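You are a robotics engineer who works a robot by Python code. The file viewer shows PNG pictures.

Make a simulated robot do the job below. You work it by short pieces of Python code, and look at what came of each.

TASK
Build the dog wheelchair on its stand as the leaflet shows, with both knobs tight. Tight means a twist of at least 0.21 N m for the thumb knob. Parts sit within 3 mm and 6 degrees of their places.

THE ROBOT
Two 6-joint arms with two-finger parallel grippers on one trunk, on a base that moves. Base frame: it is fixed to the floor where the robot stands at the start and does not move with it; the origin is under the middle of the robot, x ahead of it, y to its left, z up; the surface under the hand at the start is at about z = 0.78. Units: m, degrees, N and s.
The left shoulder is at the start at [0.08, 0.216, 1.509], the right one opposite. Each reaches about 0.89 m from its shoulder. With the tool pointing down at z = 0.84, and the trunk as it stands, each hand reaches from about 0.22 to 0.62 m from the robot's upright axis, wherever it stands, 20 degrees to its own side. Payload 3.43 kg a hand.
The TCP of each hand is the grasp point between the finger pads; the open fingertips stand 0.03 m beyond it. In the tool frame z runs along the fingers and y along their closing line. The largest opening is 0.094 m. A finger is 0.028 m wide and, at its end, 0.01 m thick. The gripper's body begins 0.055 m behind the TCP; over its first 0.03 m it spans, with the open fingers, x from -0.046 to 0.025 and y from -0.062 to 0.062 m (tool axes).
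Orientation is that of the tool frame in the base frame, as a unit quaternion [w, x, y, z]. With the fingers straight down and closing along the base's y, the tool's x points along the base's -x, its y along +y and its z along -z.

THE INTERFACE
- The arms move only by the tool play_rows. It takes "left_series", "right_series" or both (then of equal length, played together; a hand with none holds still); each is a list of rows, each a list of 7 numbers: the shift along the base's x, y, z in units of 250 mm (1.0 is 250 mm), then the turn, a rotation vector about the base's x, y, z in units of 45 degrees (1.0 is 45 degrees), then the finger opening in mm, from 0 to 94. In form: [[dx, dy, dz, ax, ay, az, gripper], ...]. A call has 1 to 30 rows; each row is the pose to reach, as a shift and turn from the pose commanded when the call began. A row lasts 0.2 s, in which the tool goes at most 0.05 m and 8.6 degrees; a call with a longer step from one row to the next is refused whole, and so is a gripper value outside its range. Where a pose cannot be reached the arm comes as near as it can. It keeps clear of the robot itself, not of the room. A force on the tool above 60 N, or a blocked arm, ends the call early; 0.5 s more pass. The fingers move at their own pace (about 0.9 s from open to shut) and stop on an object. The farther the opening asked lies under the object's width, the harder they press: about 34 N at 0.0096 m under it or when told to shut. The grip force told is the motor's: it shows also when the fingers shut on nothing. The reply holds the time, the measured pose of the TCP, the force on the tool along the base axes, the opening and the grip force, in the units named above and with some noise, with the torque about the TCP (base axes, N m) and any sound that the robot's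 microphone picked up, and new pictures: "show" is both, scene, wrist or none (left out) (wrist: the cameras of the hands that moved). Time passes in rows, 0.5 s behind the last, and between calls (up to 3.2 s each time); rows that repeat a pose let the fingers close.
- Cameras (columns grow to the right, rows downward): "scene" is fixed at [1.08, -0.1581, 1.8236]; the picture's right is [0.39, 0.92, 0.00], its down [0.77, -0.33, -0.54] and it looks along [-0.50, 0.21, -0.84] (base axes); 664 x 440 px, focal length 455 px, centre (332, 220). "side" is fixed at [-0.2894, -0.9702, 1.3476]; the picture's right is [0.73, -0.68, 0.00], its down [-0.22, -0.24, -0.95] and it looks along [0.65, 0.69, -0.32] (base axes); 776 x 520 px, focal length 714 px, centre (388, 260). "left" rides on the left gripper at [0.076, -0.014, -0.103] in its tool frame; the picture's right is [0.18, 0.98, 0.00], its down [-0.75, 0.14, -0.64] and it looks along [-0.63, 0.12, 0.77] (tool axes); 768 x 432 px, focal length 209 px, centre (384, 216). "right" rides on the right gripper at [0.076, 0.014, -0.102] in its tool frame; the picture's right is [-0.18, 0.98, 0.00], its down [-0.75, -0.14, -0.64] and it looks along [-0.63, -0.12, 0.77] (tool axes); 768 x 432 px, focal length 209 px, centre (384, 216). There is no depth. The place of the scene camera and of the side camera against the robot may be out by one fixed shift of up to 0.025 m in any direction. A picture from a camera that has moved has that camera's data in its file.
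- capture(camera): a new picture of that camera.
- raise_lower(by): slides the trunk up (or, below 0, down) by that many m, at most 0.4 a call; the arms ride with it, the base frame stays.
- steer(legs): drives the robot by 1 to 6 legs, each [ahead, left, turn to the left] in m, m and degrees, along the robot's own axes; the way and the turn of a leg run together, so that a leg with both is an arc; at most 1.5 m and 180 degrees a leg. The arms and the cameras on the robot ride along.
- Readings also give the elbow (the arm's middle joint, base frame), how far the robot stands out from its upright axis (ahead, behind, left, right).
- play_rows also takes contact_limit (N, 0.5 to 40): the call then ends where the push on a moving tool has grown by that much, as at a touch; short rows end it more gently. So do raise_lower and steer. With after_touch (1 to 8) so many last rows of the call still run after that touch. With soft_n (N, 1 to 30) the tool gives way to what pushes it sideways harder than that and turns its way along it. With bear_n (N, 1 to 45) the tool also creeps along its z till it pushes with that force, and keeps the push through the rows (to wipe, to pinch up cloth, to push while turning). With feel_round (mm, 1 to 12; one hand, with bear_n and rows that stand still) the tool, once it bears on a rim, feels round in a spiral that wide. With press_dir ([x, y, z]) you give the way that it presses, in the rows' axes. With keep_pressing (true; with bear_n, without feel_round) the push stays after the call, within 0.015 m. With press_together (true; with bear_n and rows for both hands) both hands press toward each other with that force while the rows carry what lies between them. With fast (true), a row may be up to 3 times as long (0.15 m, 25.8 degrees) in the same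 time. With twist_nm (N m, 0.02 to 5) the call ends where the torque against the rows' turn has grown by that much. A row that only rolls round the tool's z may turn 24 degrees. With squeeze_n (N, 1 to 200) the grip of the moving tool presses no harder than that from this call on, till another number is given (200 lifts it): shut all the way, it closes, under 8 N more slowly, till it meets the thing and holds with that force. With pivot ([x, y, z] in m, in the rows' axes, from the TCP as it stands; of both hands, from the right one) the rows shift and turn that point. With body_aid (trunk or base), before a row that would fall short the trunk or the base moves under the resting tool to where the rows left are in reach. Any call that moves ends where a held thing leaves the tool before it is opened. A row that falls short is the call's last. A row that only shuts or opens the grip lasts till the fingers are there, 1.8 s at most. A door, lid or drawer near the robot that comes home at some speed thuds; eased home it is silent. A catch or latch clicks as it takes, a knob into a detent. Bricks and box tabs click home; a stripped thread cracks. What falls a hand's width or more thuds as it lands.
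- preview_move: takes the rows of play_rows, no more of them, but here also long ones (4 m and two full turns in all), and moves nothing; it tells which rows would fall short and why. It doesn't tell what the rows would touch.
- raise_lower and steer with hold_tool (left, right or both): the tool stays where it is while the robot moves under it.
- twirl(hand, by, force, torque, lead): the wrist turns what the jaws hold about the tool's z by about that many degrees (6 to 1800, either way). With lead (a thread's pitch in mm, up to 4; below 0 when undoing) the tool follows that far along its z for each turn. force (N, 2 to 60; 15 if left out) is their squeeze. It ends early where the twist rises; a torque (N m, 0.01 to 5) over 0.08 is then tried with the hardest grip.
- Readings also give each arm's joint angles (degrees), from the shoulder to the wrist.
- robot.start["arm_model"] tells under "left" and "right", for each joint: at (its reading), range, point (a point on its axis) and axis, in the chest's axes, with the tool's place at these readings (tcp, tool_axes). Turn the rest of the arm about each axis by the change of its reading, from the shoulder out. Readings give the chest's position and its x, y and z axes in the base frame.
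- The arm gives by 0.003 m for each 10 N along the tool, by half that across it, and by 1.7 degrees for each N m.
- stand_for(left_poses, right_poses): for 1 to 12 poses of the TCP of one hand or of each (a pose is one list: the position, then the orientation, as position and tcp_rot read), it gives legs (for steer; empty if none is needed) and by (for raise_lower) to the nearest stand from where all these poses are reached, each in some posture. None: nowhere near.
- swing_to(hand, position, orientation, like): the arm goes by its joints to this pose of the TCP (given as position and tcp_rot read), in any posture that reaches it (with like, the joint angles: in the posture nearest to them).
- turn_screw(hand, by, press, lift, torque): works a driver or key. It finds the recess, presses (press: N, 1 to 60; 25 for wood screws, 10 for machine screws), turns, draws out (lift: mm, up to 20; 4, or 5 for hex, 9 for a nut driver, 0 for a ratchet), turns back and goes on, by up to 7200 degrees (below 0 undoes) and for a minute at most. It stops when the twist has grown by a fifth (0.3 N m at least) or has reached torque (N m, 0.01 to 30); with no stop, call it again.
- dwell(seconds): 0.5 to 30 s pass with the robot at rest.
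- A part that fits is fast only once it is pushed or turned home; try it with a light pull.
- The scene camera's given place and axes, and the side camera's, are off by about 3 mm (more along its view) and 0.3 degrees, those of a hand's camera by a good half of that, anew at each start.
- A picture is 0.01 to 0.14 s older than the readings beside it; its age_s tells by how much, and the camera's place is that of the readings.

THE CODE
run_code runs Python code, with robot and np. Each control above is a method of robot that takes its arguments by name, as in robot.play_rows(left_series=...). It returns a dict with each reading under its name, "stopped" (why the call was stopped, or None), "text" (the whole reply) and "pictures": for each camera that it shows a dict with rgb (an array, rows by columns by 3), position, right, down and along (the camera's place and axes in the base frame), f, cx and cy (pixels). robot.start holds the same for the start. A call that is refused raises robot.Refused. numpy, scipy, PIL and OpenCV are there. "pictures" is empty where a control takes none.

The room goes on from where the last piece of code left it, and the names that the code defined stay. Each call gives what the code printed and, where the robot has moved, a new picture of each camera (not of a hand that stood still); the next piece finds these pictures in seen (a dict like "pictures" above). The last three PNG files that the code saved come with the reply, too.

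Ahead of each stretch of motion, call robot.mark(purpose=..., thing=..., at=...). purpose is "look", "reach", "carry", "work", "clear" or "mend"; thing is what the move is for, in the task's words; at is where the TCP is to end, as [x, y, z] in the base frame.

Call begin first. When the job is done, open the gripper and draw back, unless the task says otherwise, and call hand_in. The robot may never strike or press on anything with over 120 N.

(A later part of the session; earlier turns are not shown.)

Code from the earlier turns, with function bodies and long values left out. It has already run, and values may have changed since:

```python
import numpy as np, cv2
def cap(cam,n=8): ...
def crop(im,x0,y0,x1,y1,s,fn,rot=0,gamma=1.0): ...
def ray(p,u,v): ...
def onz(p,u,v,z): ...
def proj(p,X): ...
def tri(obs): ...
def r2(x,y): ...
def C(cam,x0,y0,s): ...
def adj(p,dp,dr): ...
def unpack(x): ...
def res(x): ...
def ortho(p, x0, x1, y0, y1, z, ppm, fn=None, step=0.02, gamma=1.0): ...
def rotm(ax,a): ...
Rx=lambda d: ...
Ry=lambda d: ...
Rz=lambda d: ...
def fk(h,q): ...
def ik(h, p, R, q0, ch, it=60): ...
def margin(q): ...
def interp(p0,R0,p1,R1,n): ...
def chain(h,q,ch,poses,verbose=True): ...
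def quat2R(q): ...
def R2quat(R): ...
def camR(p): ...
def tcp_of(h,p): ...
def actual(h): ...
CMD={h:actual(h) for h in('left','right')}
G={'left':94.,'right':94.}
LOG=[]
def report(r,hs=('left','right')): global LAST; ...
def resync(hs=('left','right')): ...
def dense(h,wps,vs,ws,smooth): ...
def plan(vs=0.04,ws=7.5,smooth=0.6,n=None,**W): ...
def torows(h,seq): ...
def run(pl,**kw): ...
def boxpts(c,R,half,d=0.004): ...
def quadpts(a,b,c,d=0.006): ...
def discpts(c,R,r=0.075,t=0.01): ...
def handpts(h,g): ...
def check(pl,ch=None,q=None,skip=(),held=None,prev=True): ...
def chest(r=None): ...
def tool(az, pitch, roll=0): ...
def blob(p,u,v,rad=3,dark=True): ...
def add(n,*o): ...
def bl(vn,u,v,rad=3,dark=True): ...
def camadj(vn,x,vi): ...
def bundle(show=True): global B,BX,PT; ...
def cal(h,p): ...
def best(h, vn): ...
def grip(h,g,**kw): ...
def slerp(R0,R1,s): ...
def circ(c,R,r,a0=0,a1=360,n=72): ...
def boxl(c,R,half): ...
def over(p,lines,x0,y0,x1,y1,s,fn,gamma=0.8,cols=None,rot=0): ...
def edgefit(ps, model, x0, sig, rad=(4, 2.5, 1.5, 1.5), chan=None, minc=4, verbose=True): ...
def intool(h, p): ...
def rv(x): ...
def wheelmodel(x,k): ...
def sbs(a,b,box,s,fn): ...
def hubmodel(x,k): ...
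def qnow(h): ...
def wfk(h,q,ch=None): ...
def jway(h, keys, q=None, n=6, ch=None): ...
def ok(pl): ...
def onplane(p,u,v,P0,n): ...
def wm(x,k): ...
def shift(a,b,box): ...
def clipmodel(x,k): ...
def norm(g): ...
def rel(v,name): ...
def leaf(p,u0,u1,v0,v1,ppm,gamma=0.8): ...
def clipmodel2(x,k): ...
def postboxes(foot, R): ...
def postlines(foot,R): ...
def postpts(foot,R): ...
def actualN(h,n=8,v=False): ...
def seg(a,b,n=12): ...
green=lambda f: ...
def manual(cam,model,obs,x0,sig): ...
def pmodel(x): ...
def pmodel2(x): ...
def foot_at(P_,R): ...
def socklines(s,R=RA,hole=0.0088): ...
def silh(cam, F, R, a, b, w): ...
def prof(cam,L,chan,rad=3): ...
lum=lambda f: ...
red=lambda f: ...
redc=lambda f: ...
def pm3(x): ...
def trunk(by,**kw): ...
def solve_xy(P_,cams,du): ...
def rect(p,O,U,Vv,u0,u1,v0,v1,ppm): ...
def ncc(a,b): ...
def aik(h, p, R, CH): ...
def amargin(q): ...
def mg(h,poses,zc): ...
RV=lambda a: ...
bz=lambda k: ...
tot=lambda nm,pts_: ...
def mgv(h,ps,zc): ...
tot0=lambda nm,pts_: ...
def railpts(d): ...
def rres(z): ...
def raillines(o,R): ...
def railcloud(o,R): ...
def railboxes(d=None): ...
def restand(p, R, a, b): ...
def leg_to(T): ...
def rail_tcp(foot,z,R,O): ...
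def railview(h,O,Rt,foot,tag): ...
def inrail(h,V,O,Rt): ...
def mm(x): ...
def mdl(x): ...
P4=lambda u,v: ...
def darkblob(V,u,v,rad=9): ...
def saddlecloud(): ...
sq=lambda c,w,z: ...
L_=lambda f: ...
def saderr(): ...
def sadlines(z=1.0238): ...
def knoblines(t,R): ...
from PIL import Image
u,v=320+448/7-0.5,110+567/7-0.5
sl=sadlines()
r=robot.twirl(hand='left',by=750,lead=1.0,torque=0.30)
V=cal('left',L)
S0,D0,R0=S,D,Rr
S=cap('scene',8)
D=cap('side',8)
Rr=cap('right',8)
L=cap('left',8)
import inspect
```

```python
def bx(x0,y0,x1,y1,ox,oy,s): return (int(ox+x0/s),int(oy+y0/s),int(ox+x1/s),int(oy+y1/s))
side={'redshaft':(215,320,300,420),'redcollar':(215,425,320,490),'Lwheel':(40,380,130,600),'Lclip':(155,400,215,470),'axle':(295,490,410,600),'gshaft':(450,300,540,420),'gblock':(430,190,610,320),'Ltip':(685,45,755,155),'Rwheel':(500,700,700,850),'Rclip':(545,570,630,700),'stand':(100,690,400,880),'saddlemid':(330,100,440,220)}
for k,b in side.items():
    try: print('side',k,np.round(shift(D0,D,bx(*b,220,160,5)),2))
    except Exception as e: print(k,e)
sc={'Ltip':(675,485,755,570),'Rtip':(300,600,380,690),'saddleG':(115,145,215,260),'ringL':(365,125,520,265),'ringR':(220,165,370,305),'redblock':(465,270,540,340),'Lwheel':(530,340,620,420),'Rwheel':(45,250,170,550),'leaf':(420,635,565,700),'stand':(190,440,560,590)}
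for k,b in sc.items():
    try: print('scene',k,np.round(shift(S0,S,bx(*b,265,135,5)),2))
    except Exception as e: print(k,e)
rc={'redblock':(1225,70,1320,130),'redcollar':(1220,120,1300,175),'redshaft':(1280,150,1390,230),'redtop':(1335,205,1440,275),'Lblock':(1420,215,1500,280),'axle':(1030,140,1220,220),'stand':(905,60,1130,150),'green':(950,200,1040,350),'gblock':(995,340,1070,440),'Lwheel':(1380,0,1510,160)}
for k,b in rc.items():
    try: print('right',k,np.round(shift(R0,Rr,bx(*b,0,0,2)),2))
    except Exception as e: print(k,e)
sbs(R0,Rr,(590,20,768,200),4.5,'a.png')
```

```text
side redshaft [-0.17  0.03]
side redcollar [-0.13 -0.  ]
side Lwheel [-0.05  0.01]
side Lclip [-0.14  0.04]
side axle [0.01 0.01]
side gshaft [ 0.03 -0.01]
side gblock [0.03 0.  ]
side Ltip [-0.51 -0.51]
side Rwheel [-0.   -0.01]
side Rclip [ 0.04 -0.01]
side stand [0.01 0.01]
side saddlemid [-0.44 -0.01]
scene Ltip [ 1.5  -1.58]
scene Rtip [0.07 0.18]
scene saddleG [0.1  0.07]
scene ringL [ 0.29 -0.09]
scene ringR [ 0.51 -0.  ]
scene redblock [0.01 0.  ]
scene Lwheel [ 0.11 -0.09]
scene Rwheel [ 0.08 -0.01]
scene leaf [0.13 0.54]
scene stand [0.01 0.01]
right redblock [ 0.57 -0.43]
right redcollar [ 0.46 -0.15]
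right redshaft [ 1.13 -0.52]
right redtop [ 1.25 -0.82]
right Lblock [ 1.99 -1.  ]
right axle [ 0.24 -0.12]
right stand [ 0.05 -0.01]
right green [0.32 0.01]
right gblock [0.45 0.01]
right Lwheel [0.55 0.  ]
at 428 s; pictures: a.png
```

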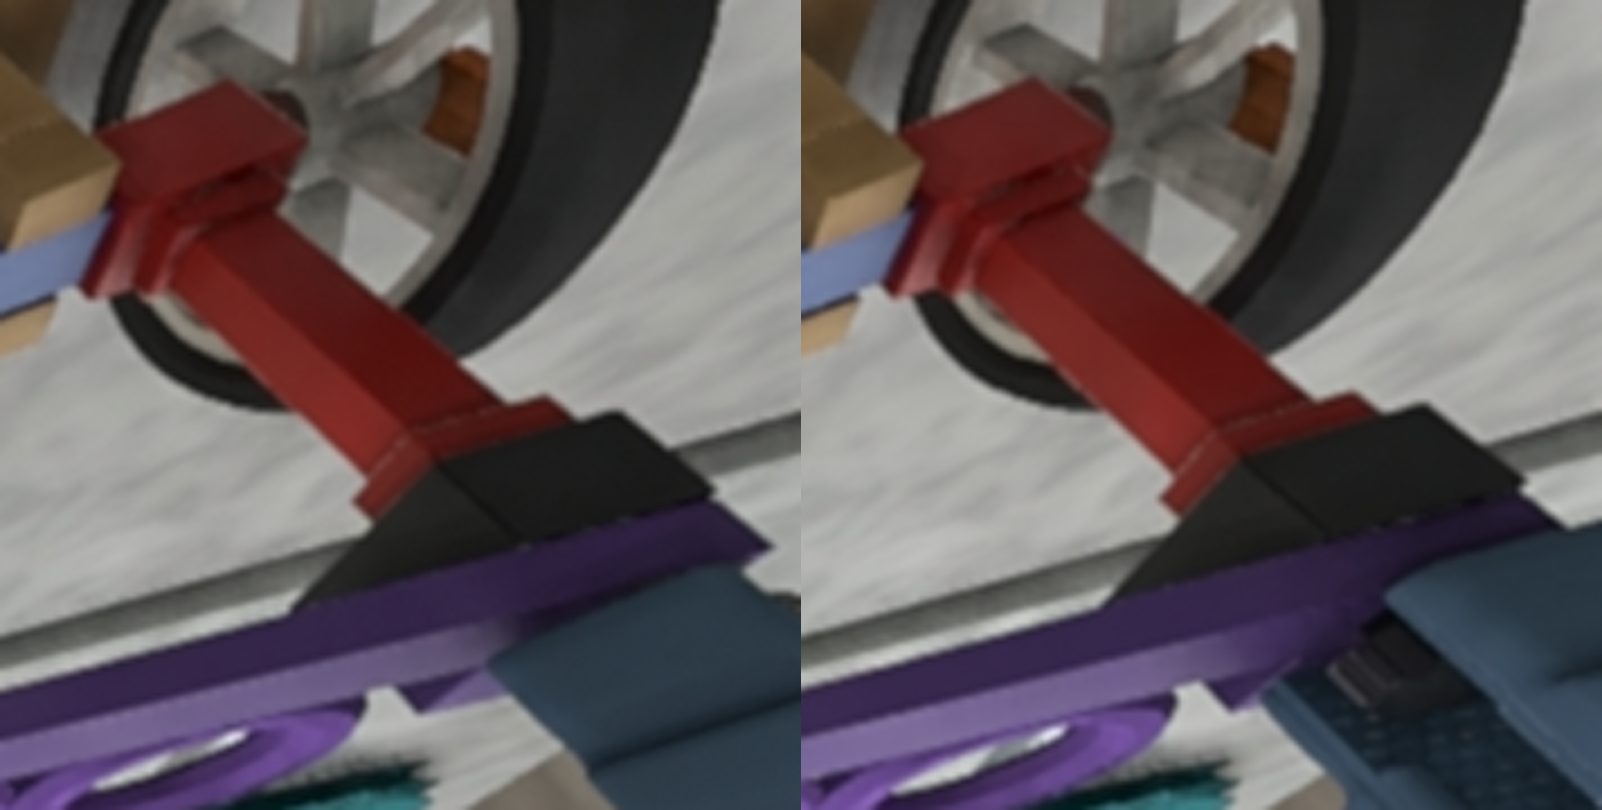

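```python
def rr(r,h='left'):
    print('stopped:',r['stopped'],'| t',r['clock'],'| heard',r.get('heard'),'| pos',r[h+'_position'],'F',r[h+'_ft_force'],r.get(h+'_mean force'),'T',r[h+'_wrist_torque'],'w',r[h+'_grip_width'],r[h+'_grasp_force'],'q',r[h+'_joint angles'])
    for l in r['text'].split('\n'):
        if l.startswith('heard'): print('   ',l)
robot.mark(purpose='mend',thing='red post',at=[0.4685,0.1935,1.0535])
rows=[[0,0,-0.0005*i/0.25,0,0,-0.2/45*min(1,i/2),0] for i in range(1,7)]
r=robot.play_rows(left_series=rows,squeeze_n=200,contact_limit=10)
LAST=r; rr(r); print(actual('left'))
```

```text
stopped: None | t 429.4 | heard None | pos [0.4696, 0.1928, 1.0553] F [-0.5, 0.1, 5.7] None T [0.03, 0.06, -0.03] w 0.028 32.4 q [-27.5, 25.9, 0.0, 82.2, 1.2, -108.3, -42.2]
(array([0.4678, 0.1937, 1.0556]), array([[-0.007 ,  0.9998, -0.0175],
       [ 0.9999,  0.0068, -0.01  ],
       [-0.0098, -0.0176, -0.9998]]))
at 429 s; pictures: scene, side
```

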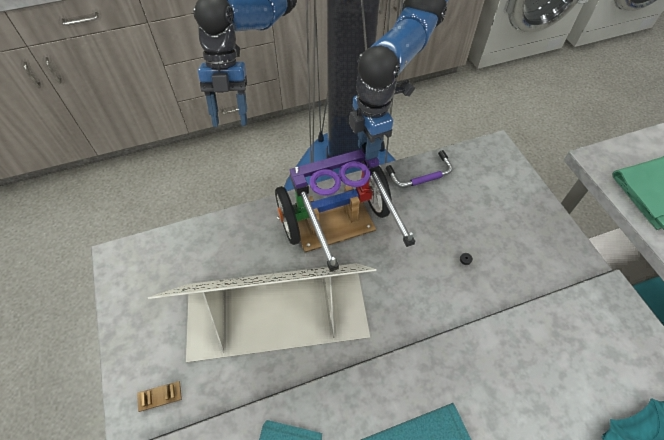

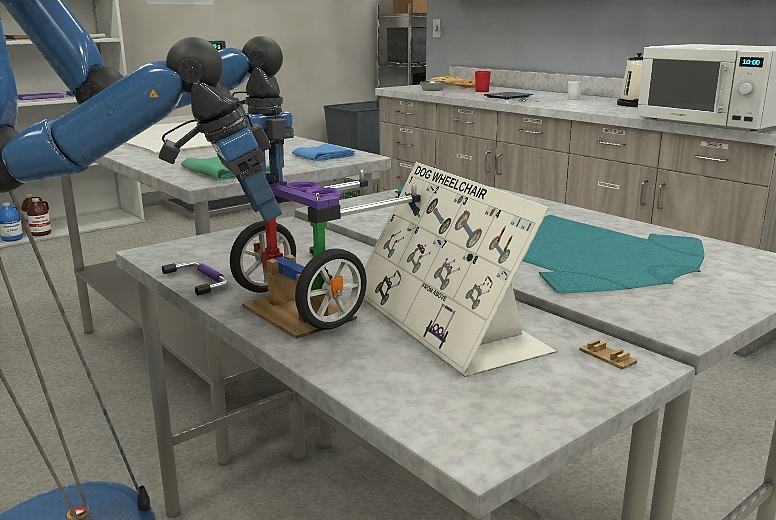

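```python
S1,D1,R1,L1=cap('scene',8),cap('side',8),cap('right',8),cap('left',8)
robot.mark(purpose='mend',thing='red post',at=[0.468,0.1937,1.058])
zs=[0.0015,0.003,0.004,0.005,0.0055,0.0055,0.0055]
r=robot.play_rows(left_series=[[0,0,z/0.25,0,0,0,0] for z in zs])
LAST=r; rr(r); print(actual('left'))
S,D,Rr,L=cap('scene',8),cap('side',8),cap('right',8),cap('left',8)
for k,b in rc.items(): print('right',k,np.round(shift(R1,Rr,bx(*b,0,0,2)),2))
for k,b in side.items(): print('side',k,np.round(shift(D1,D,bx(*b,220,160,5)),2))
sbs(R1,Rr,(590,20,768,200),4.5,'a.png')
```

```text
stopped: None | t 430.8 | heard None | pos [0.4691, 0.1927, 1.0566] F [-0.1, 0.4, -1.7] [-0.32, -0.35, -1.92] T [0.07, 0.08, -0.06] w 0.028 32.3 q [-27.5, 26.0, 0.0, 82.4, 1.2, -108.7, -42.2]
(array([0.4682, 0.194 , 1.0568]), array([[-0.0038,  0.9998, -0.019 ],
       [ 1.    ,  0.0037, -0.0067],
       [-0.0067, -0.019 , -0.9998]]))
right redblock [ 0.62 -0.56]
right redcollar [ 0.53 -0.13]
right redshaft [ 1.02 -0.34]
right redtop [1.84 0.41]
right Lblock [1.64 0.11]
right axle [ 0.36 -0.34]
right stand [ 0.07 -0.31]
right green [ 0.27 -0.16]
right gblock [0.52 0.  ]
right Lwheel [0.75 0.  ]
side redshaft [0.01 0.  ]
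side redcollar [-0. -0.]
side Lwheel [-0.    0.01]
side Lclip [0.01 0.01]
side axle [0. 0.]
side gshaft [-0.    0.01]
side gblock [-0.   -0.01]
side Ltip [ 0.04 -0.03]
side Rwheel [0. 0.]
side Rclip [0.01 0.  ]
side stand [0.01 0.01]
side saddlemid [ 0.1  -0.47]
at 431 s; pictures: scene, side, a.png
```

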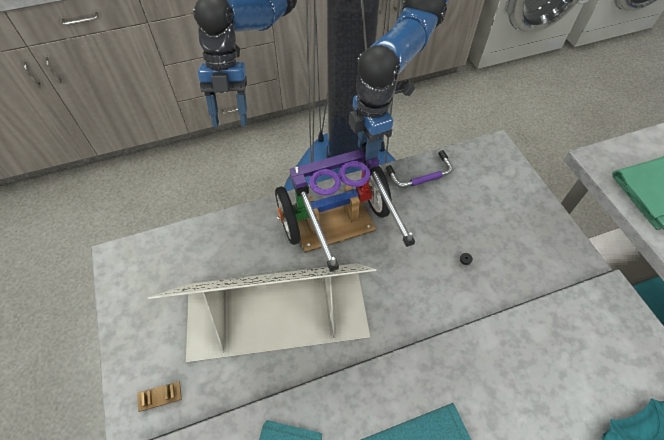

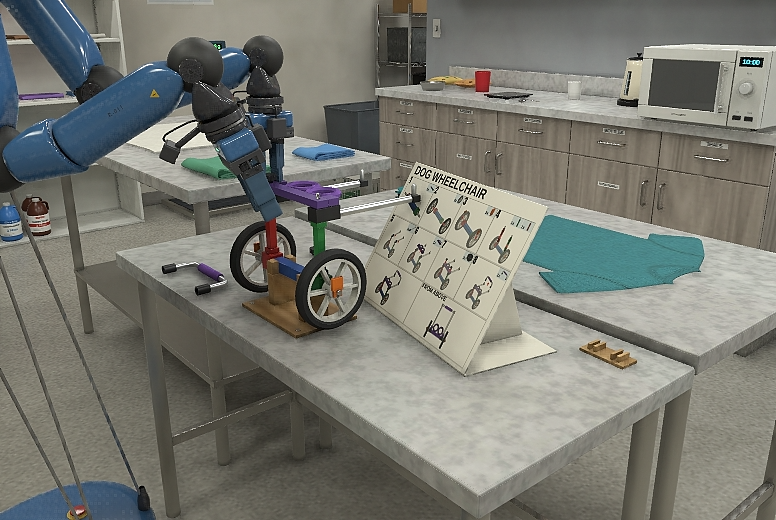

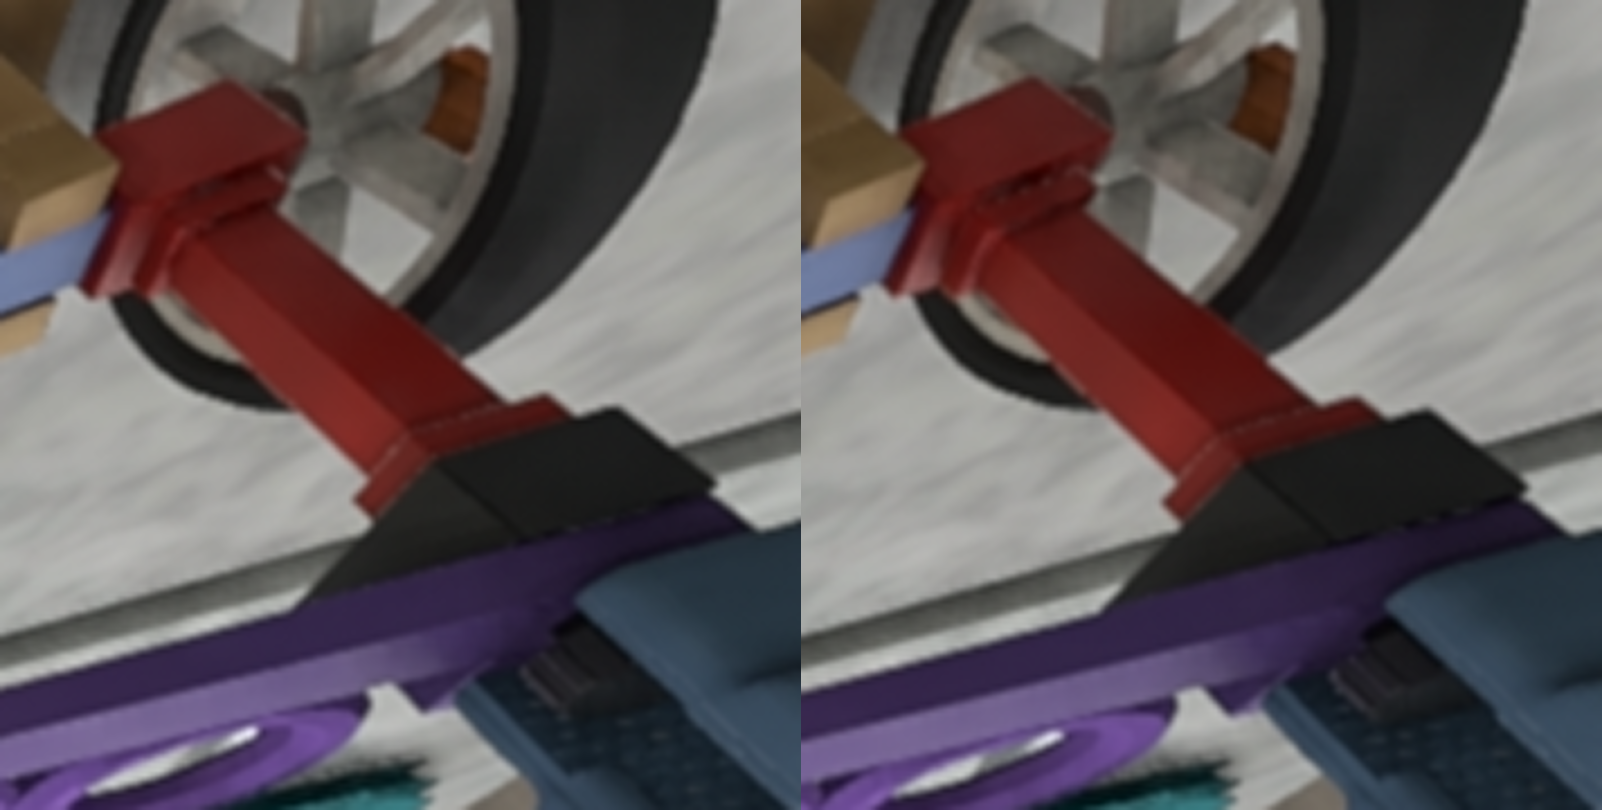

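```python
sbs(D1,D,(255,232,291,272),20,'a.png')
sbs(R1,Rr,(600,30,660,95),13,'b.png')
d=np.abs(Rr['rgb'].astype(float)-R1['rgb'].astype(float)).sum(2)
d2=np.abs(D['rgb'].astype(float)-D1['rgb'].astype(float)).sum(2)
A=Image.fromarray(np.clip(d[0:230,480:768]*4,0,255).astype('uint8')).resize((288*3,230*3))
B=Image.fromarray(np.clip(d2[160:340,220:400]*4,0,255).astype('uint8')).resize((690,690))
im=Image.new('L',(288*3+690,690)); im.paste(A,(0,0)); im.paste(B,(864,0)); im.save('c.png')
```

```text
at 431 s; pictures: a.png, b.png, c.png
```

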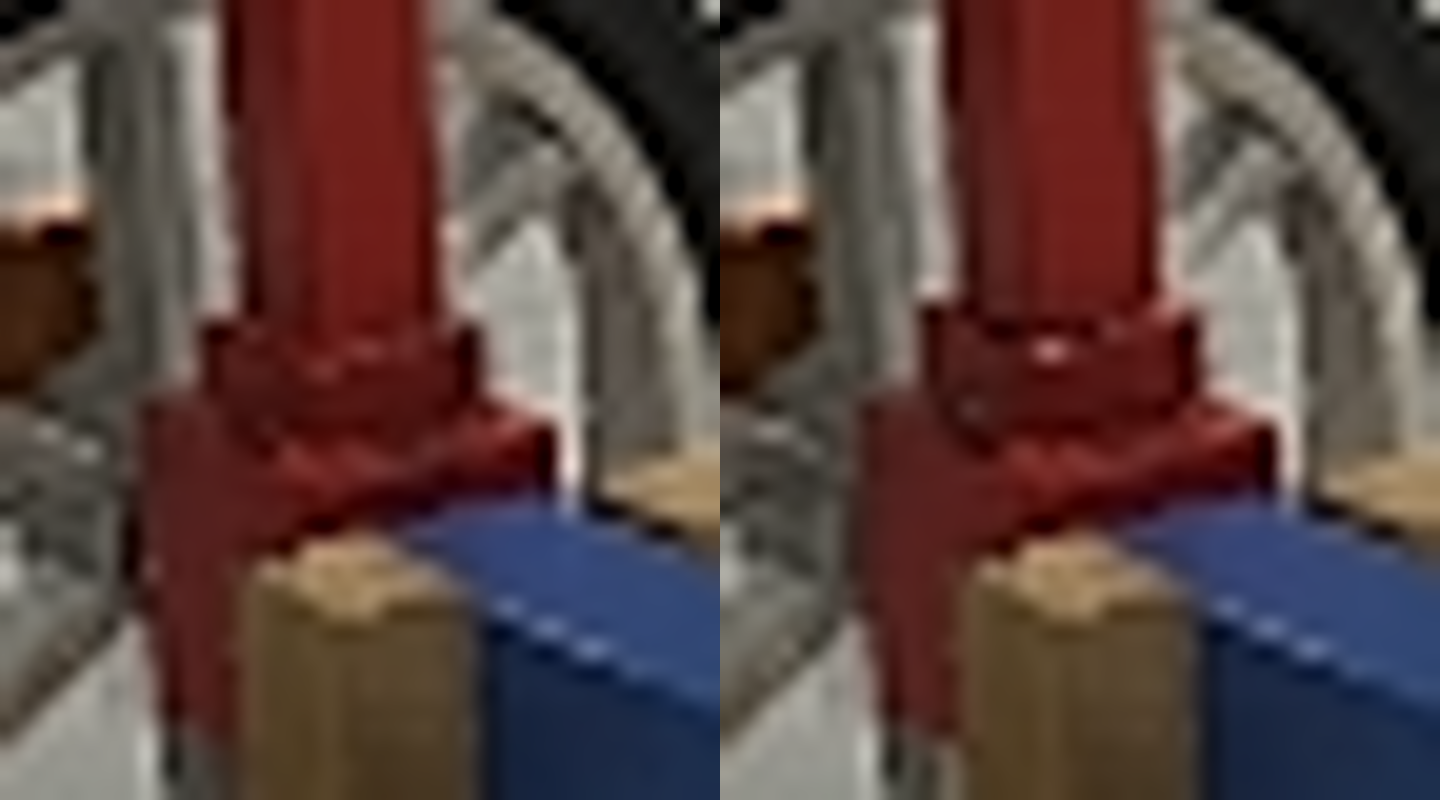

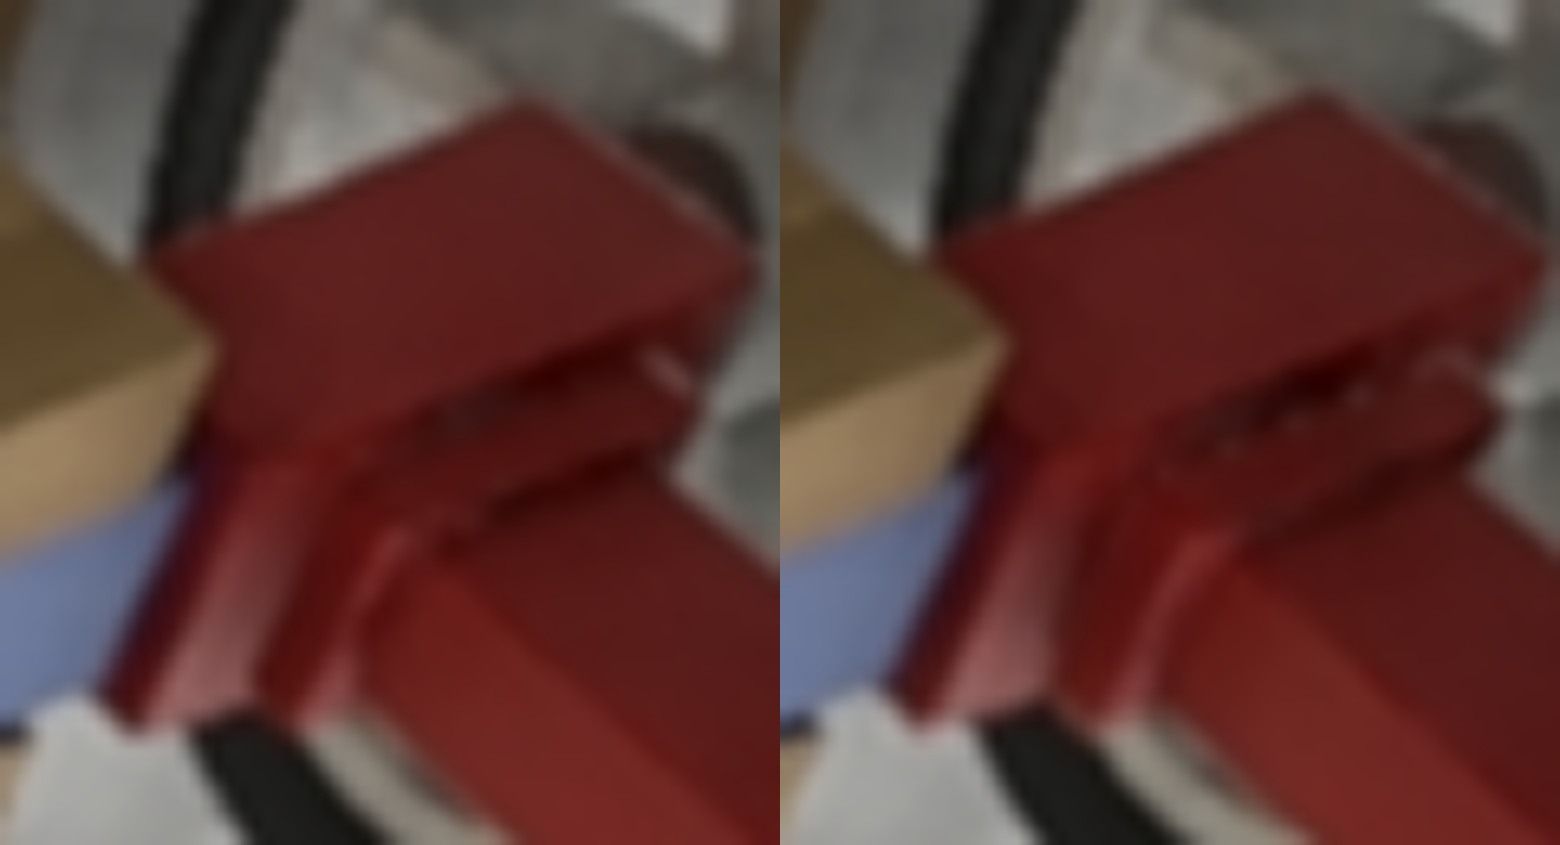

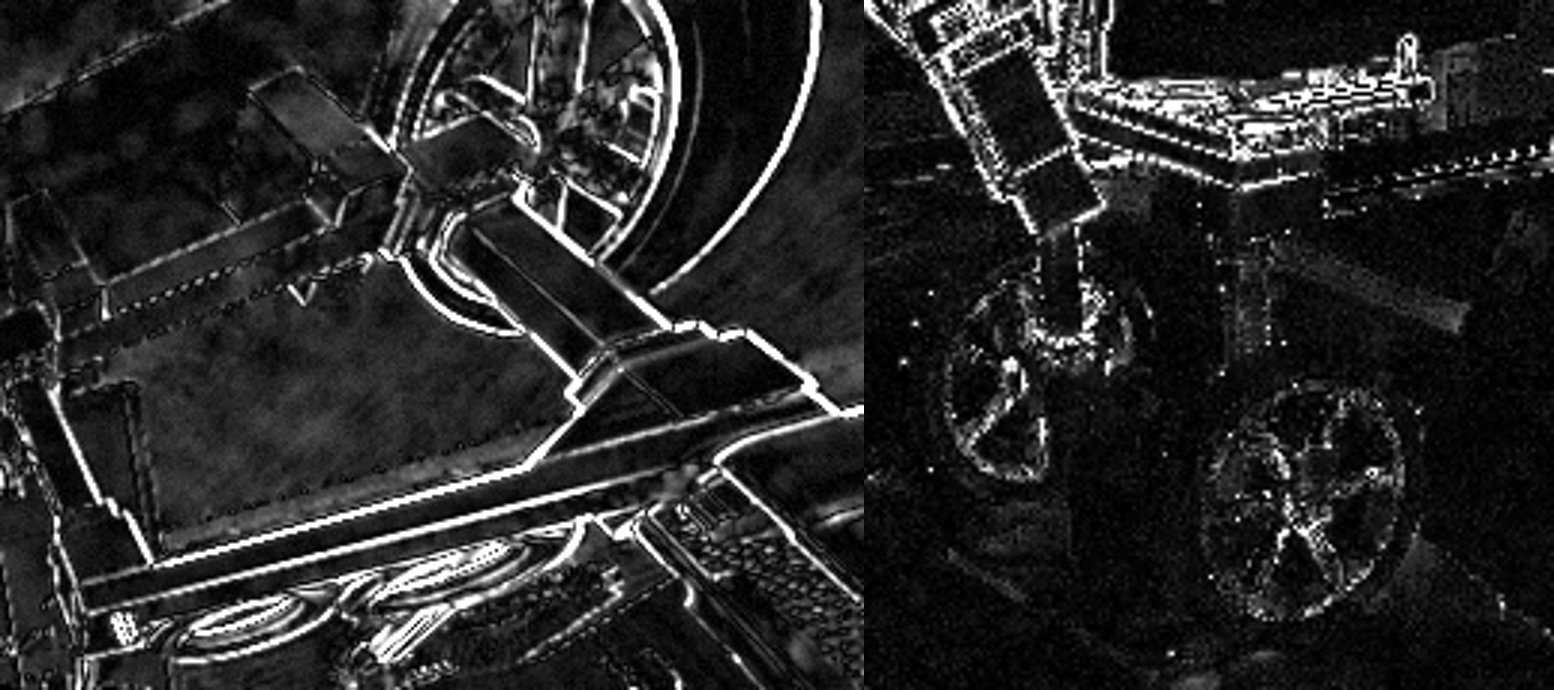

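```python
robot.mark(purpose='mend',thing='red post',at=[0.468,0.1937,1.055])
zs=[-0.001,-0.002,-0.003,-0.004,-0.005,-0.006,-0.007,-0.0075,-0.0075,-0.0075]
r=robot.play_rows(left_series=[[0,0,z/0.25,0,0,0,0] for z in zs])
LAST=r; rr(r); print(actual('left'))
D=cap('side',8)
sbs(D1,D,(255,232,291,272),20,'a.png')
```

```text
stopped: None | t 432.9 | heard None | pos [0.4693, 0.1931, 1.055] F [-0.5, 0.7, 6.8] [0.25, 0.52, 6.15] T [0.03, 0.07, 0.0] w 0.028 32.4 q [-27.4, 25.9, 0.0, 82.2, 1.2, -108.3, -42.1]
(array([0.4677, 0.1924, 1.0558]), array([[-0.0072,  0.9998, -0.0182],
       [ 0.9999,  0.007 , -0.0114],
       [-0.0112, -0.0182, -0.9998]]))
at 433 s; pictures: scene, side, a.png
```

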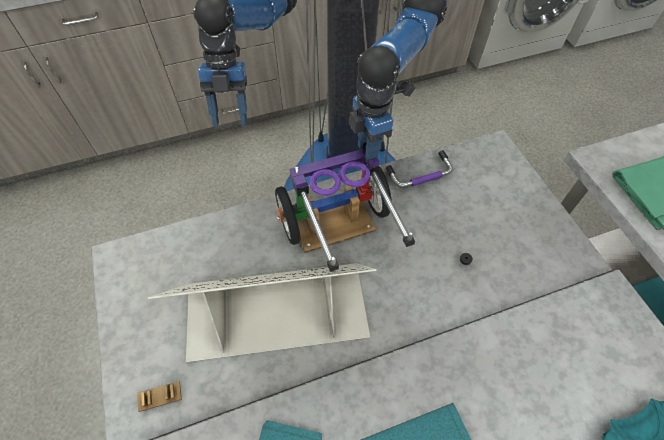

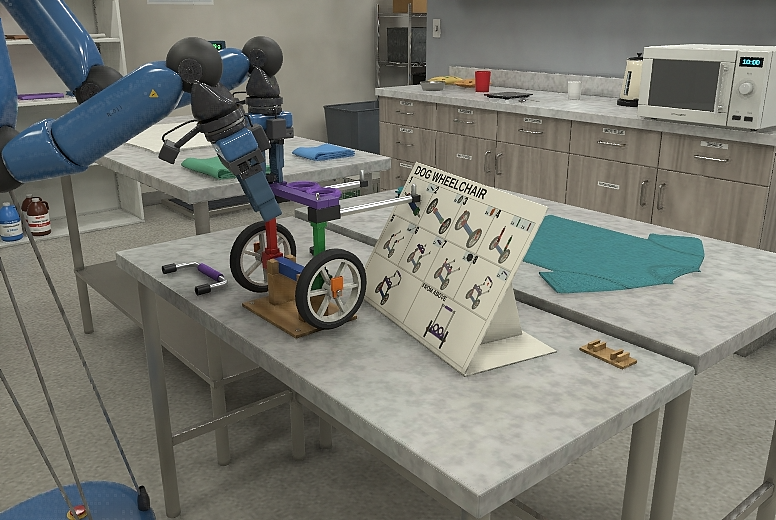

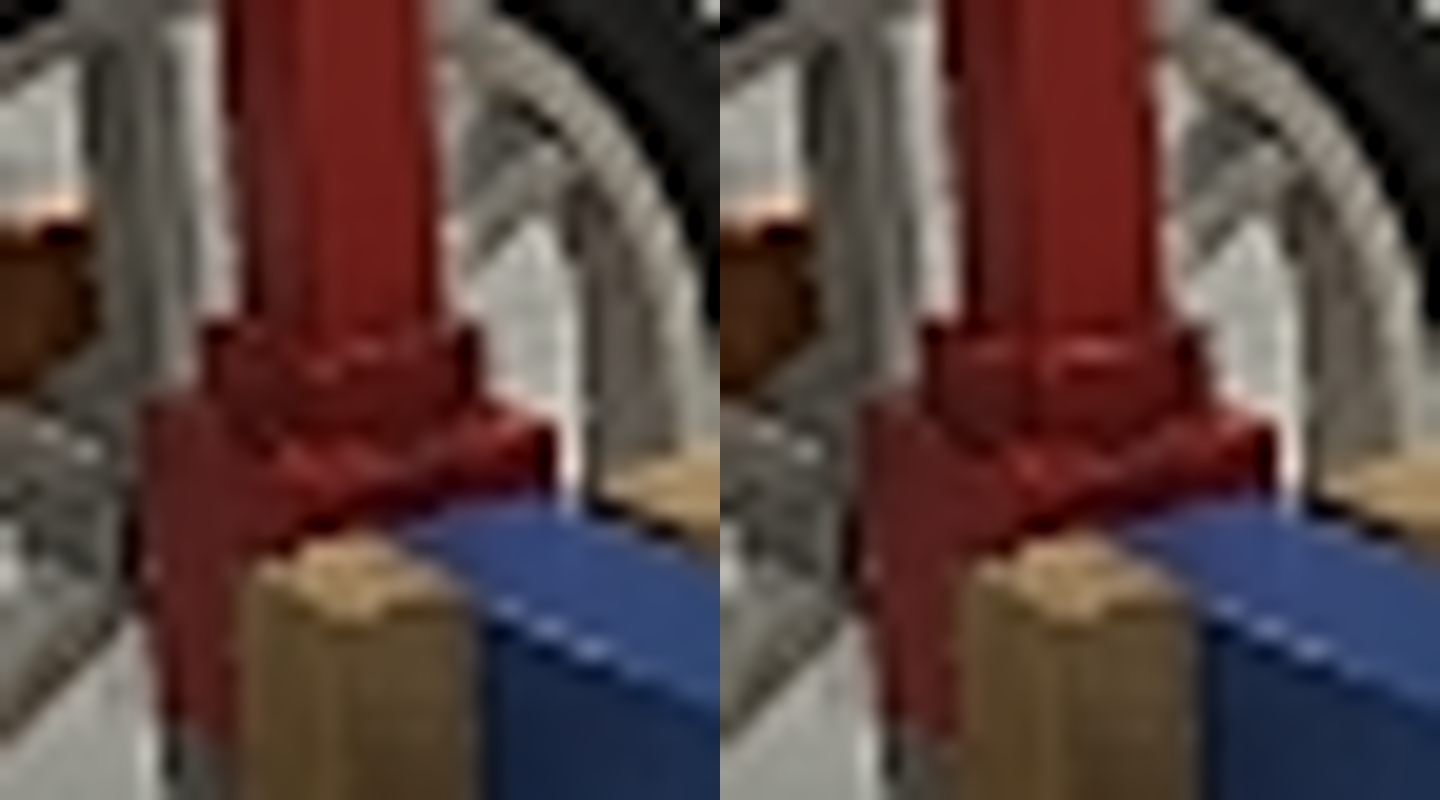

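```python
r=robot.play_rows(left_series=[[0,0,0,0,0,0,0]]*5,bear_n=15)
LAST=r; rr(r); print(actual('left'))
D=cap('side',8)
sbs(D1,D,(255,232,291,272),20,'a.png')
```

```text
stopped: None | t 434.1 | heard None | pos [0.4697, 0.193, 1.0549] F [-0.6, 1.3, 13.9] [-0.36, 0.99, 13.62] T [0.13, 0.13, -0.05] w 0.028 32.3 q [-27.4, 26.1, 0.0, 81.8, 1.1, -108.0, -42.2]
(array([0.468 , 0.1923, 1.0558]), array([[-0.0068,  0.9998, -0.0163],
       [ 0.9999,  0.0066, -0.0114],
       [-0.0113, -0.0164, -0.9998]]))
at 434 s; pictures: scene, side, a.png
```

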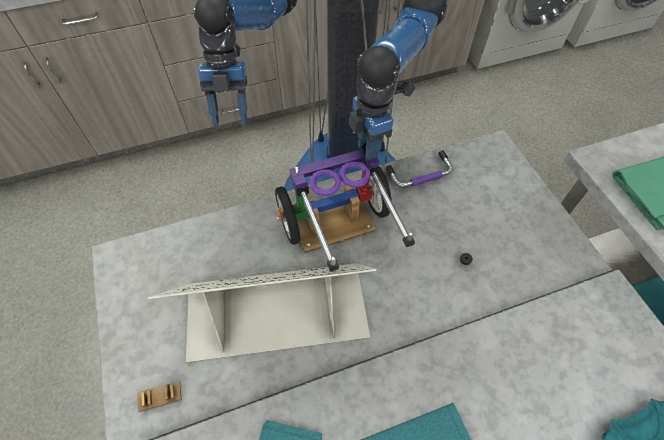

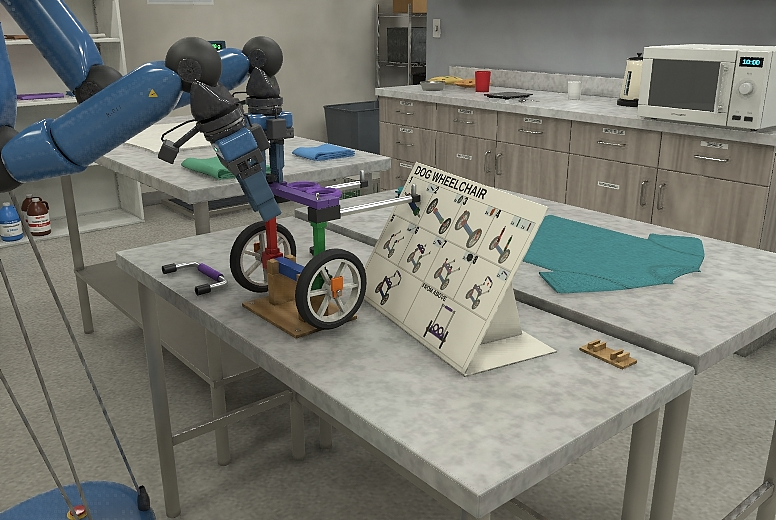

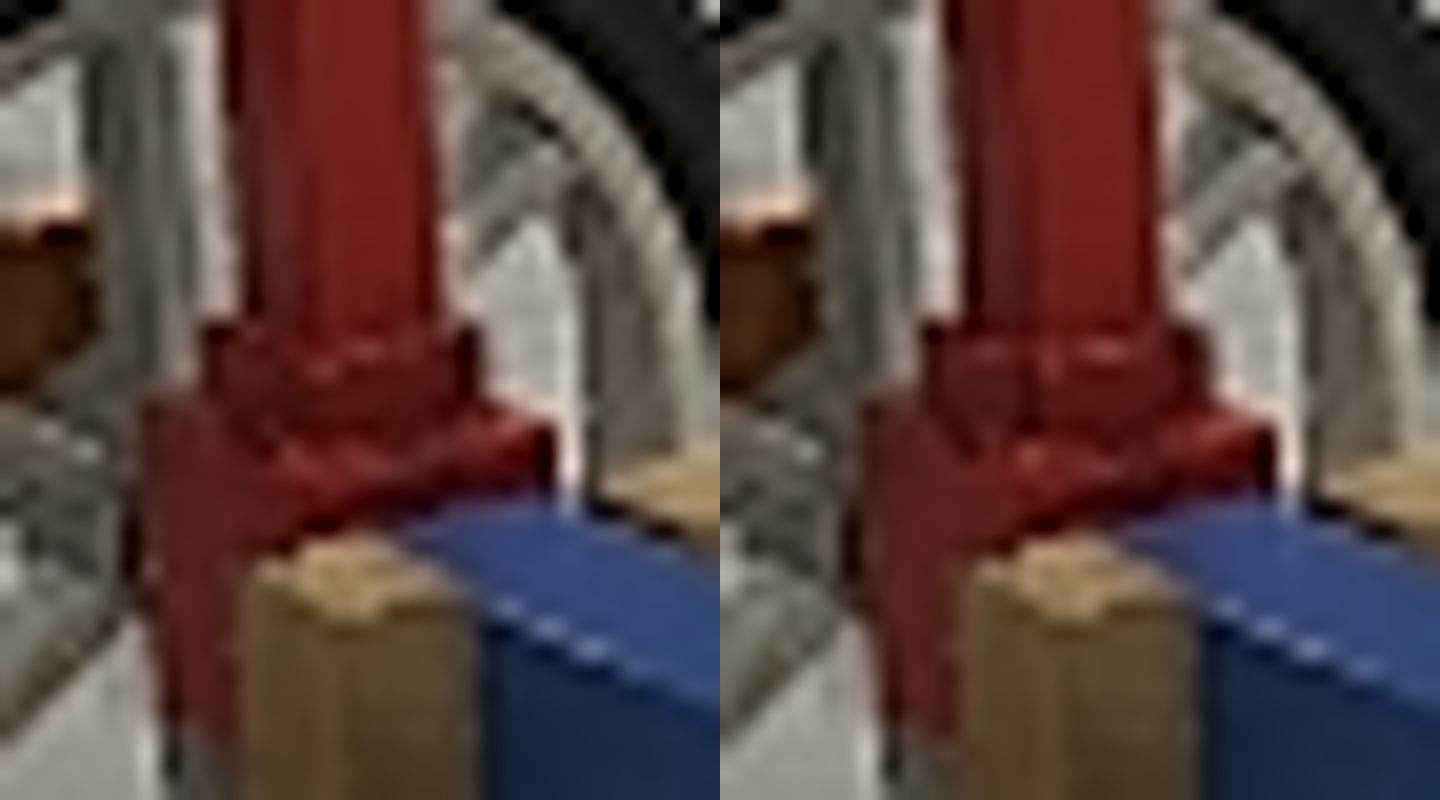

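```python
gl=list(globals().items())
names=[k for k,v in gl if not k.startswith('_')]
print(len(names)); print(names)
for k,v in gl:
    if isinstance(v,dict) and 'text' in v and 'clock' in v:
        print(k,v['clock'],[l for l in v['text'].split('\n') if l.startswith('heard')])
```

```text
674
['robot', 'np', 'seen', 'Image', 'cv2', 'P', 'k', 'v', 'crop', 'time', 'cap', 't', 'A', 'ray', 'onz', 'proj', 'tri', 'src', 'W', 'H', 'Hm', 'r2', 'least_squares', 'Rot', 'C', 'sa', 'sb', 'cc', 'lc', 'ca', 'cb', 'rc', 'pts', 'adj', 'names', 'X0', 'cams', 'unpack', 'res', 's', 'B', 'X', 'PT', 'n', 'Xi', 'ImageDraw', 'ortho', 'i', 'r', 'tl', 'tr', 'bl', 'datetime', 'AM', 'IDX', 'rotm', 'Rx', 'Ry', 'Rz', 'RD', 'fk', 'LIM', 'ik', 'margin', 'Q0', 'interp', 'chain', 'YAW', 'ex', 'ey', 'ez', 'AX', 'RWL', 'RWR', 'ch', 'qr', 'ql', 'cKDTree', 'gaussian_filter1d', 'quat2R', 'R2quat', 'camR', 'TC', 'tcp_of', 'actual', 'CMD', 'G', 'LAST', 'LOG', 'report', 'resync', 'dense', 'plan', 'torows', 'run', 'boxpts', 'quadpts', 'discpts', 'RA', 'OBS', 'handpts', 'chest', 'check', 'V1', 'h', 'q', 'R', 'tool', 'RG1', 'RG2', 'pl', 'y', 'V2', 'V3', 'l', 'map_coordinates', 'VIEWS', 'blob', 'r3a', 'r3b', 'r2c', 'add', 'camadj', 'bundle', 'cal', 'BX', 'o', 'best', 'W1', 'V4', 'grip', 'V5', 'WH', 'W2', 'V6', 'd', 'p', 'V7', 'p0', 'R0', 'slerp', 'ok', 'V8', 'circ', 'boxl', 'over', 'edgefit', 'intool', 'rv', 'wheelmodel', 'x', 'xw', 'c8', 't8', 'R8', 'RS', 'L', 'Ls', 'l8', 'c', 'tgt', 'V9', 'S9', 'C9', 'sbs', 'S10', 'V10', 'hubmodel', 'x0', 'RGP', 'qnow', 'wfk', 'jway', 'a', 'S11', 'C11', 'z', 'cl', 'CL', 'nm', 'V12', 'pm', 'W2_', 'V13', 'c13', 'V14', 'C14', 'AS', 'RC', 'c1', 'pre', 'V15', 'S15', 'C15', 'r15', 'sc', 'RH', 'm', 'ct', 'onplane', 'Y', 'K1', 'K2', 'g1', 'V16', 'V17', 'kt', 'RK', 'CLP', 'RCG', 'top',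 'pg', 'V18', 'S18', 'C18', 'c18', 't18', 'R18', 'wm', 'xg', 'Lc', 'V19', 'C19', 'S19', 'shift', 'c19', 't19', 'R19', 'C20', 'S20', 'V20', 'C21', 'S21', 'V21', 'p1', 'V22', 'V23', 'RHD', 'edge', 'ph', 'tr_', 'VL', 'V24', 'V25', 'S25', 'f0', 'up', 'V26', 'V27', 'V28', 'V29', 'L29', 'clipmodel', 'xc', 'LP0', 'ln', 'ref', 'cr', 'g0', 'f1', 'X1', 'f2', 'X2', 'F', 'tr0', 'Rr0', 'pk', 'norm', 'rel', 'lu', 'lv', 'LO', 'leaf', 'V30', 'L30', 'V31', 'clipmodel2', 'z0', 'd0', 'pL', 'RL', 'g2', 'pre2', 'V32', 'S32', 'C32', 'c32', 'g2c', 'V33', 'V34', 'kt2', 'CLP2', 'RCR', 'pr', 'RRP', 'RIG', 'RIR', 'RT', 'V35', 'C35', 'S35', 'V36', 'C36', 'c36', 't36', 'R36', 'V37', 'C38', 'RRR', 'gp', 'inspect', 'f', 'ch0', 'P_', 'R_', 'gsock', 'rsock', 'zc', 'PRK', 'pr_', 'V40', 'C40', 'c40', 'postboxes', 'postlines', 'postpts', 'Rg', 'fg', 'actualN', 'a_', 'seg', 'green', 'manual', 'pmodel', 'xp', 'V41', 'c41', 't41', 'R41', 'pmodel2', 'xq', 'Rp', 'FT', 'RPT', 'heldG', 'foot_at', 'pov', 'S41', 'C41', 'V42', 'S42', 'C42', 't42', 'R42', 'c42', 'socklines', 'Lp', 'cols', 'cs', 'ss', 'Rw', 'Fw', 'silh', 'prof', 'lum', 'red', 'cam', 'b', 'w', 'c41s', 's_', 'sq', 'V43', 'S43', 'C43', 'gfoot', 'rpre', 'dz', 'V44', 'C44', 'c44', 'Rr', 'fr', 'redc', 'pm3', 'xr', 'rg', 'V45', 'c45', 't45', 'R45', 'heldR', 'trunk', 'V46', 'T_', 'S46', 'C46', 'V47', 'S47', 'C47', 't47', 'R47', 'c47', 'solve_xy', 's46', 'c46', 'eL', 'eR', 'V48', 'S48', 'C48', 'c43', 'c48', 'VR', 'cR', 'LV', 'rect', 'gaussian_filter', 'ncc', 'cells', 'ds', 'cn', 'cbox', 'out', 'sc_', 'Ax', 'aik', 'amargin', 'gx', 'gy', 'gh', 'BS', 'mg', 'ZS', 'RV', 'res_', 'pt', 'tl_', 'bz', 'tot', 'K', 'lab', 'sp', 'warnings', 'mgv', 'tot0', 'm_', 'rfoot', 'RRG', 'hR', 'dR', 'rgR', 'RLc', 'lpk', 'STAND', 'dm', 'V49', 'c49', 'S49', 'C49', 'b_', 'box', 's48', 'im',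 'F_', 'u', 'c49s', 'V49L', 'c49L', 'oL', 'oE', 'oR', 'railpts', 'sg', 'rres', 'xrl', 'RD_', 'railboxes', 'raillines', 'railcloud', 'oRr', 'RRr', 'oLr', 'RLr', 'xx', 'V50', 'c50', 't50', 'R50', 'S50', 'o50', 'idx', 'OTR', 'RTR', 'heldRR', 'restand', 'NOW', 'RIRr', 'pIn', 'pc', 'Rc', 'RLm', 'lp', 'lR', 'P0', 'R0_', 'leg_to', 'V51', 'V52', 'c52', 'S52', 'C52', 'V52R', 'pm_', 'V53', 'c53', 'S54', 'V54', 'S55', 'V55', 'C56', 'RLG', 'rgL', 'rail_tcp', 'pOv', 'q0', 'Q0_', 'V57', 'c57', 't57', 'R57', 'S57', 'C57', 'Lr', 'railview', 'V58', 'S58', 'C58', 'inrail', 'cr58', 'V59', 'S59', 'C59', 'V60', 'S60', 'C60', 'cr60', 'o_', 'mm', 'V61', 'S61', 'C61', 'V61L', 'c61L', 'o61', 'c_', 'c61R', 'c52R', 'V62', 'c62', 't62', 'R62', 'o62', 'mdl', 'OTL', 'RTL', 'heldLR', 'RILr', 'SADH', 'RSG', 'V63', 'c63', 't63', 'R63', 'S63', 'C63', 'Lr2', 'R1', 'V64', 'S64', 'C64', 'V65', 'S65', 'C65', 'DZ', 'KH', 'RKG', 'V66L', 'V66R', 'S66', 'C66', 'cL', 'P4', 'hR_', 'e1', 'hL_', 'e2', 'pp', 'Q', 'k1', 'e', 'sg_', 'kg', 'V67L', 'V67R', 'tL', 'tR', 'zk', 'pR', 'RR_', 'RL_', 'V68L', 'V68R', 'V69L', 'V69R', 'S69', 'C69', 'darkblob', 'h1', 'h2', 'HT', 'saddlecloud', 'heldS', 'heldK', 'RSI', 'mid', 'pS', 'V70L', 'V70R', 'S70', 'C70', 't70', 'R70', 'c70', 'HW', 'Lh', 'L_', 's70', 'STG', 'STR', 'saderr', 'V71R', 'S71', 'C71', 'S72', 'RK1', 'V73', 'S73', 'C73', 't73', 'R73', 'c73', 'sadlines', 'knoblines', 'Lk', 'V73R', 'c73R', 'k_', 'S', 'D', 'V', 'K1L', 'sl', 'S0', 'D0', 'bx', 'side', 'rr', 'rows', 'S1', 'D1', 'L1', 'zs', 'd2']
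r 434.1 []
LAST 434.1 []
at 434 s; pictures: none, as the robot has not moved
```

```python
print(type(LOG),len(LOG), type(LOG[0]))
e=LOG[0]
print(e.keys() if isinstance(e,dict) else str(e)[:600])
```

```text
<class 'list'> 117 <class 'tuple'>
('left', array([0.7359, 0.794 , 1.1202]), array([[-1.    , -0.0005, -0.0007],
       [-0.0005,  1.    , -0.0034],
       [ 0.0007, -0.0034, -1.    ]]), array([0.7373, 0.7936, 1.1206]), array([[-1.   ,  0.002, -0.004],
       [ 0.002,  1.   ,  0.   ],
       [ 0.004, -0.   , -1.   ]]))
at 434 s; pictures: none, as the robot has not moved
```

```python
for i,e in enumerate(LOG):
    if e[1][2]>0.85 and 0.38<e[1][0]<0.52 and -0.15<e[1][1]<0.3: print(i,e[0],np.round(e[1],4),np.round(e[3],4),np.round(e[2][:,2],2))
```

```text
13 left [0.4718 0.2441 0.8652] [0.4715 0.2443 0.8675] [-0.07 -1.   -0.  ]
14 left [0.4721 0.2451 0.8666] [0.4715 0.2444 0.8666] [-0.07 -1.   -0.  ]
18 right [ 0.4546 -0.0929  0.8653] [ 0.4507 -0.0929  0.8657] [0.06 1.   0.  ]
19 right [ 0.456  -0.0303  0.8658] [ 0.4556 -0.0301  0.8669] [0.06 1.   0.  ]
20 right [ 0.4564 -0.0275  0.8656] [ 0.456  -0.0277  0.866 ] [0.06 1.   0.  ]
24 right [ 0.4556 -0.0445  0.9231] [ 0.4556 -0.0441  0.9232] [ 0.01  0.21 -0.98]
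25 right [ 0.4549 -0.0419  0.8975] [ 0.4553 -0.0414  0.8983] [ 0.02  0.21 -0.98]
26 right [ 0.4547 -0.0429  0.8981] [ 0.4552 -0.0426  0.896 ] [ 0.02  0.21 -0.98]
27 right [ 0.455  -0.0418  0.9012] [ 0.4549 -0.0404  0.9021] [ 0.01  0.21 -0.98]
28 right [ 0.4544 -0.0427  0.8975] [ 0.4546 -0.04    0.8972] [ 0.01  0.21 -0.98]
29 right [ 0.4547 -0.0425  0.8977] [ 0.4549 -0.0398  0.8975] [ 0.01  0.21 -0.98]
30 left [0.4615 0.1283 0.9173] [0.4624 0.1279 0.9171] [ 0.47 -0.03 -0.88]
31 left [0.4621 0.128  0.9091] [0.4622 0.1286 0.9102] [ 0.48 -0.02 -0.88]
32 left [0.4621 0.128  0.9091] [0.4622 0.1286 0.9102] [ 0.48 -0.02 -0.88]
33 right [ 0.4557 -0.0418  0.897 ] [ 0.4543 -0.0402  0.8977] [ 0.02  0.21 -0.98]
34 right [ 0.4539 -0.0414  0.8964] [ 0.4543 -0.0403  0.8976] [ 0.02  0.21 -0.98]
35 right [ 0.4545 -0.0415  0.8967] [ 0.4543 -0.0403  0.8969] [ 0.02  0.22 -0.98]
36 right [ 0.4541 -0.0418  0.8977] [ 0.4543 -0.0414  0.8989] [ 0.01  0.21 -0.98]
37 right [ 0.4531 -0.0415  0.9003] [ 0.4538 -0.0408  0.8998] [ 0.01  0.21 -0.98]
38 left [0.4614 0.1283 0.9091] [0.4619 0.1285 0.9101] [ 0.48 -0.02 -0.88]
39 right [ 0.4532 -0.0423  0.897 ] [ 0.4536 -0.042   0.8964] [ 0.02  0.23 -0.97]
40 right [ 0.454  -0.0407  0.9032] [ 0.454  -0.0407  0.9036] [ 0.01  0.21 -0.98]
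41 right [ 0.4555 -0.0417  0.9047] [ 0.4545 -0.0411  0.9062] [ 0.01  0.21 -0.98]
42 right [ 0.4555 -0.0406  0.905 ] [ 0.4555 -0.0408  0.9067] [ 0.01  0.21 -0.98]
43 right [ 0.4562 -0.0418  0.9038] [ 0.4564 -0.0411  0.9049] [ 0.01  0.21 -0.98]
52 right [0.5114 0.0052 1.0447] [0.513  0.0036 1.0446] [ 0.31 -0.   -0.95]
53 right [0.4744 0.2611 0.9278] [0.474  0.2594 0.9278] [-0.01 -0.21 -0.98]
54 right [0.4741 0.2594 0.9049] [0.4726 0.2593 0.9049] [-0.01 -0.21 -0.98]
55 right [0.4735 0.2568 0.9046] [0.4722 0.2576 0.9043] [-0.01 -0.21 -0.98]
60 left [0.4603 0.0477 0.9907] [0.4615 0.0474 0.9911] [-0.05 -0.82 -0.57]
61 left [0.461  0.0458 0.9475] [0.4614 0.0454 0.9491] [-0.06 -0.82 -0.57]
62 left [0.4612 0.0457 0.9472] [0.4616 0.0454 0.9488] [-0.06 -0.82 -0.57]
71 left [0.4708 0.2145 1.0428] [0.4703 0.2147 1.0424] [-0.06 -1.   -0.  ]
72 left [0.471  0.2121 1.0008] [0.4708 0.2118 1.0017] [-0.07 -1.    0.  ]
73 left [0.4718 0.2117 1.0007] [0.4727 0.2117 1.0003] [-0.06 -1.   -0.  ]
80 left [0.4596 0.2543 1.0774] [0.4591 0.2548 1.0775] [ 0.18 -0.01 -0.98]
82 left [0.4665 0.1924 1.0195] [0.4679 0.193  1.018 ] [ 0.07 -0.   -1.  ]
83 left [0.4675 0.1919 1.0186] [0.468  0.1928 1.0176] [ 0.07 -0.   -1.  ]
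84 left [0.467  0.1933 1.0179] [0.4678 0.193  1.0189] [ 0.07 -0.01 -1.  ]
85 left [0.4671 0.1932 1.0179] [0.4679 0.1929 1.0189] [ 0.07 -0.   -1.  ]
86 left [0.4647 0.1922 1.0161] [0.4666 0.1925 1.0157] [ 0.07 -0.   -1.  ]
88 right [0.4698 0.024  1.0782] [0.4704 0.0228 1.079 ] [ 0.26 -0.02 -0.96]
89 right [0.4709 0.0241 1.0424] [0.4702 0.0234 1.0436] [ 0.26 -0.02 -0.96]
90 right [0.4689 0.024  1.0289] [0.4692 0.0222 1.0297] [ 0.27 -0.02 -0.96]
91 right [0.4703 0.0234 1.0201] [0.4706 0.0224 1.0192] [ 0.26 -0.02 -0.97]
92 right [0.4705 0.0234 1.0198] [0.4708 0.0225 1.0188] [ 0.26 -0.02 -0.97]
95 left [0.4858 0.1953 1.0756] [0.4843 0.1946 1.0755] [ 0.07 -0.01 -1.  ]
97 left [0.4817 0.1911 1.018 ] [0.4826 0.1921 1.0185] [ 0.07 -0.01 -1.  ]
98 left [0.482  0.1909 1.0176] [0.4829 0.1919 1.0181] [ 0.07 -0.01 -1.  ]
108 right [0.5101 0.1044 1.0726] [0.5092 0.1053 1.0722] [ 0.01 -0.   -1.  ]
110 right [0.507  0.1066 1.0689] [0.5076 0.1057 1.0689] [-0. -0. -1.]
111 right [0.5084 0.1054 1.0425] [0.5078 0.104  1.0418] [-0.01 -0.   -1.  ]
112 right [0.5096 0.1051 1.0405] [0.5096 0.1037 1.0404] [-0.01 -0.   -1.  ]
114 left [0.4674 0.1908 1.0723] [0.4676 0.1922 1.0728] [ 0. -0. -1.]
115 left [0.4674 0.1917 1.0633] [0.4679 0.1923 1.064 ] [ 0. -0. -1.]
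116 left [0.4689 0.1928 1.0605] [0.4693 0.1919 1.061 ] [ 0. -0. -1.]
at 434 s; pictures: none, as the robot has not moved
```

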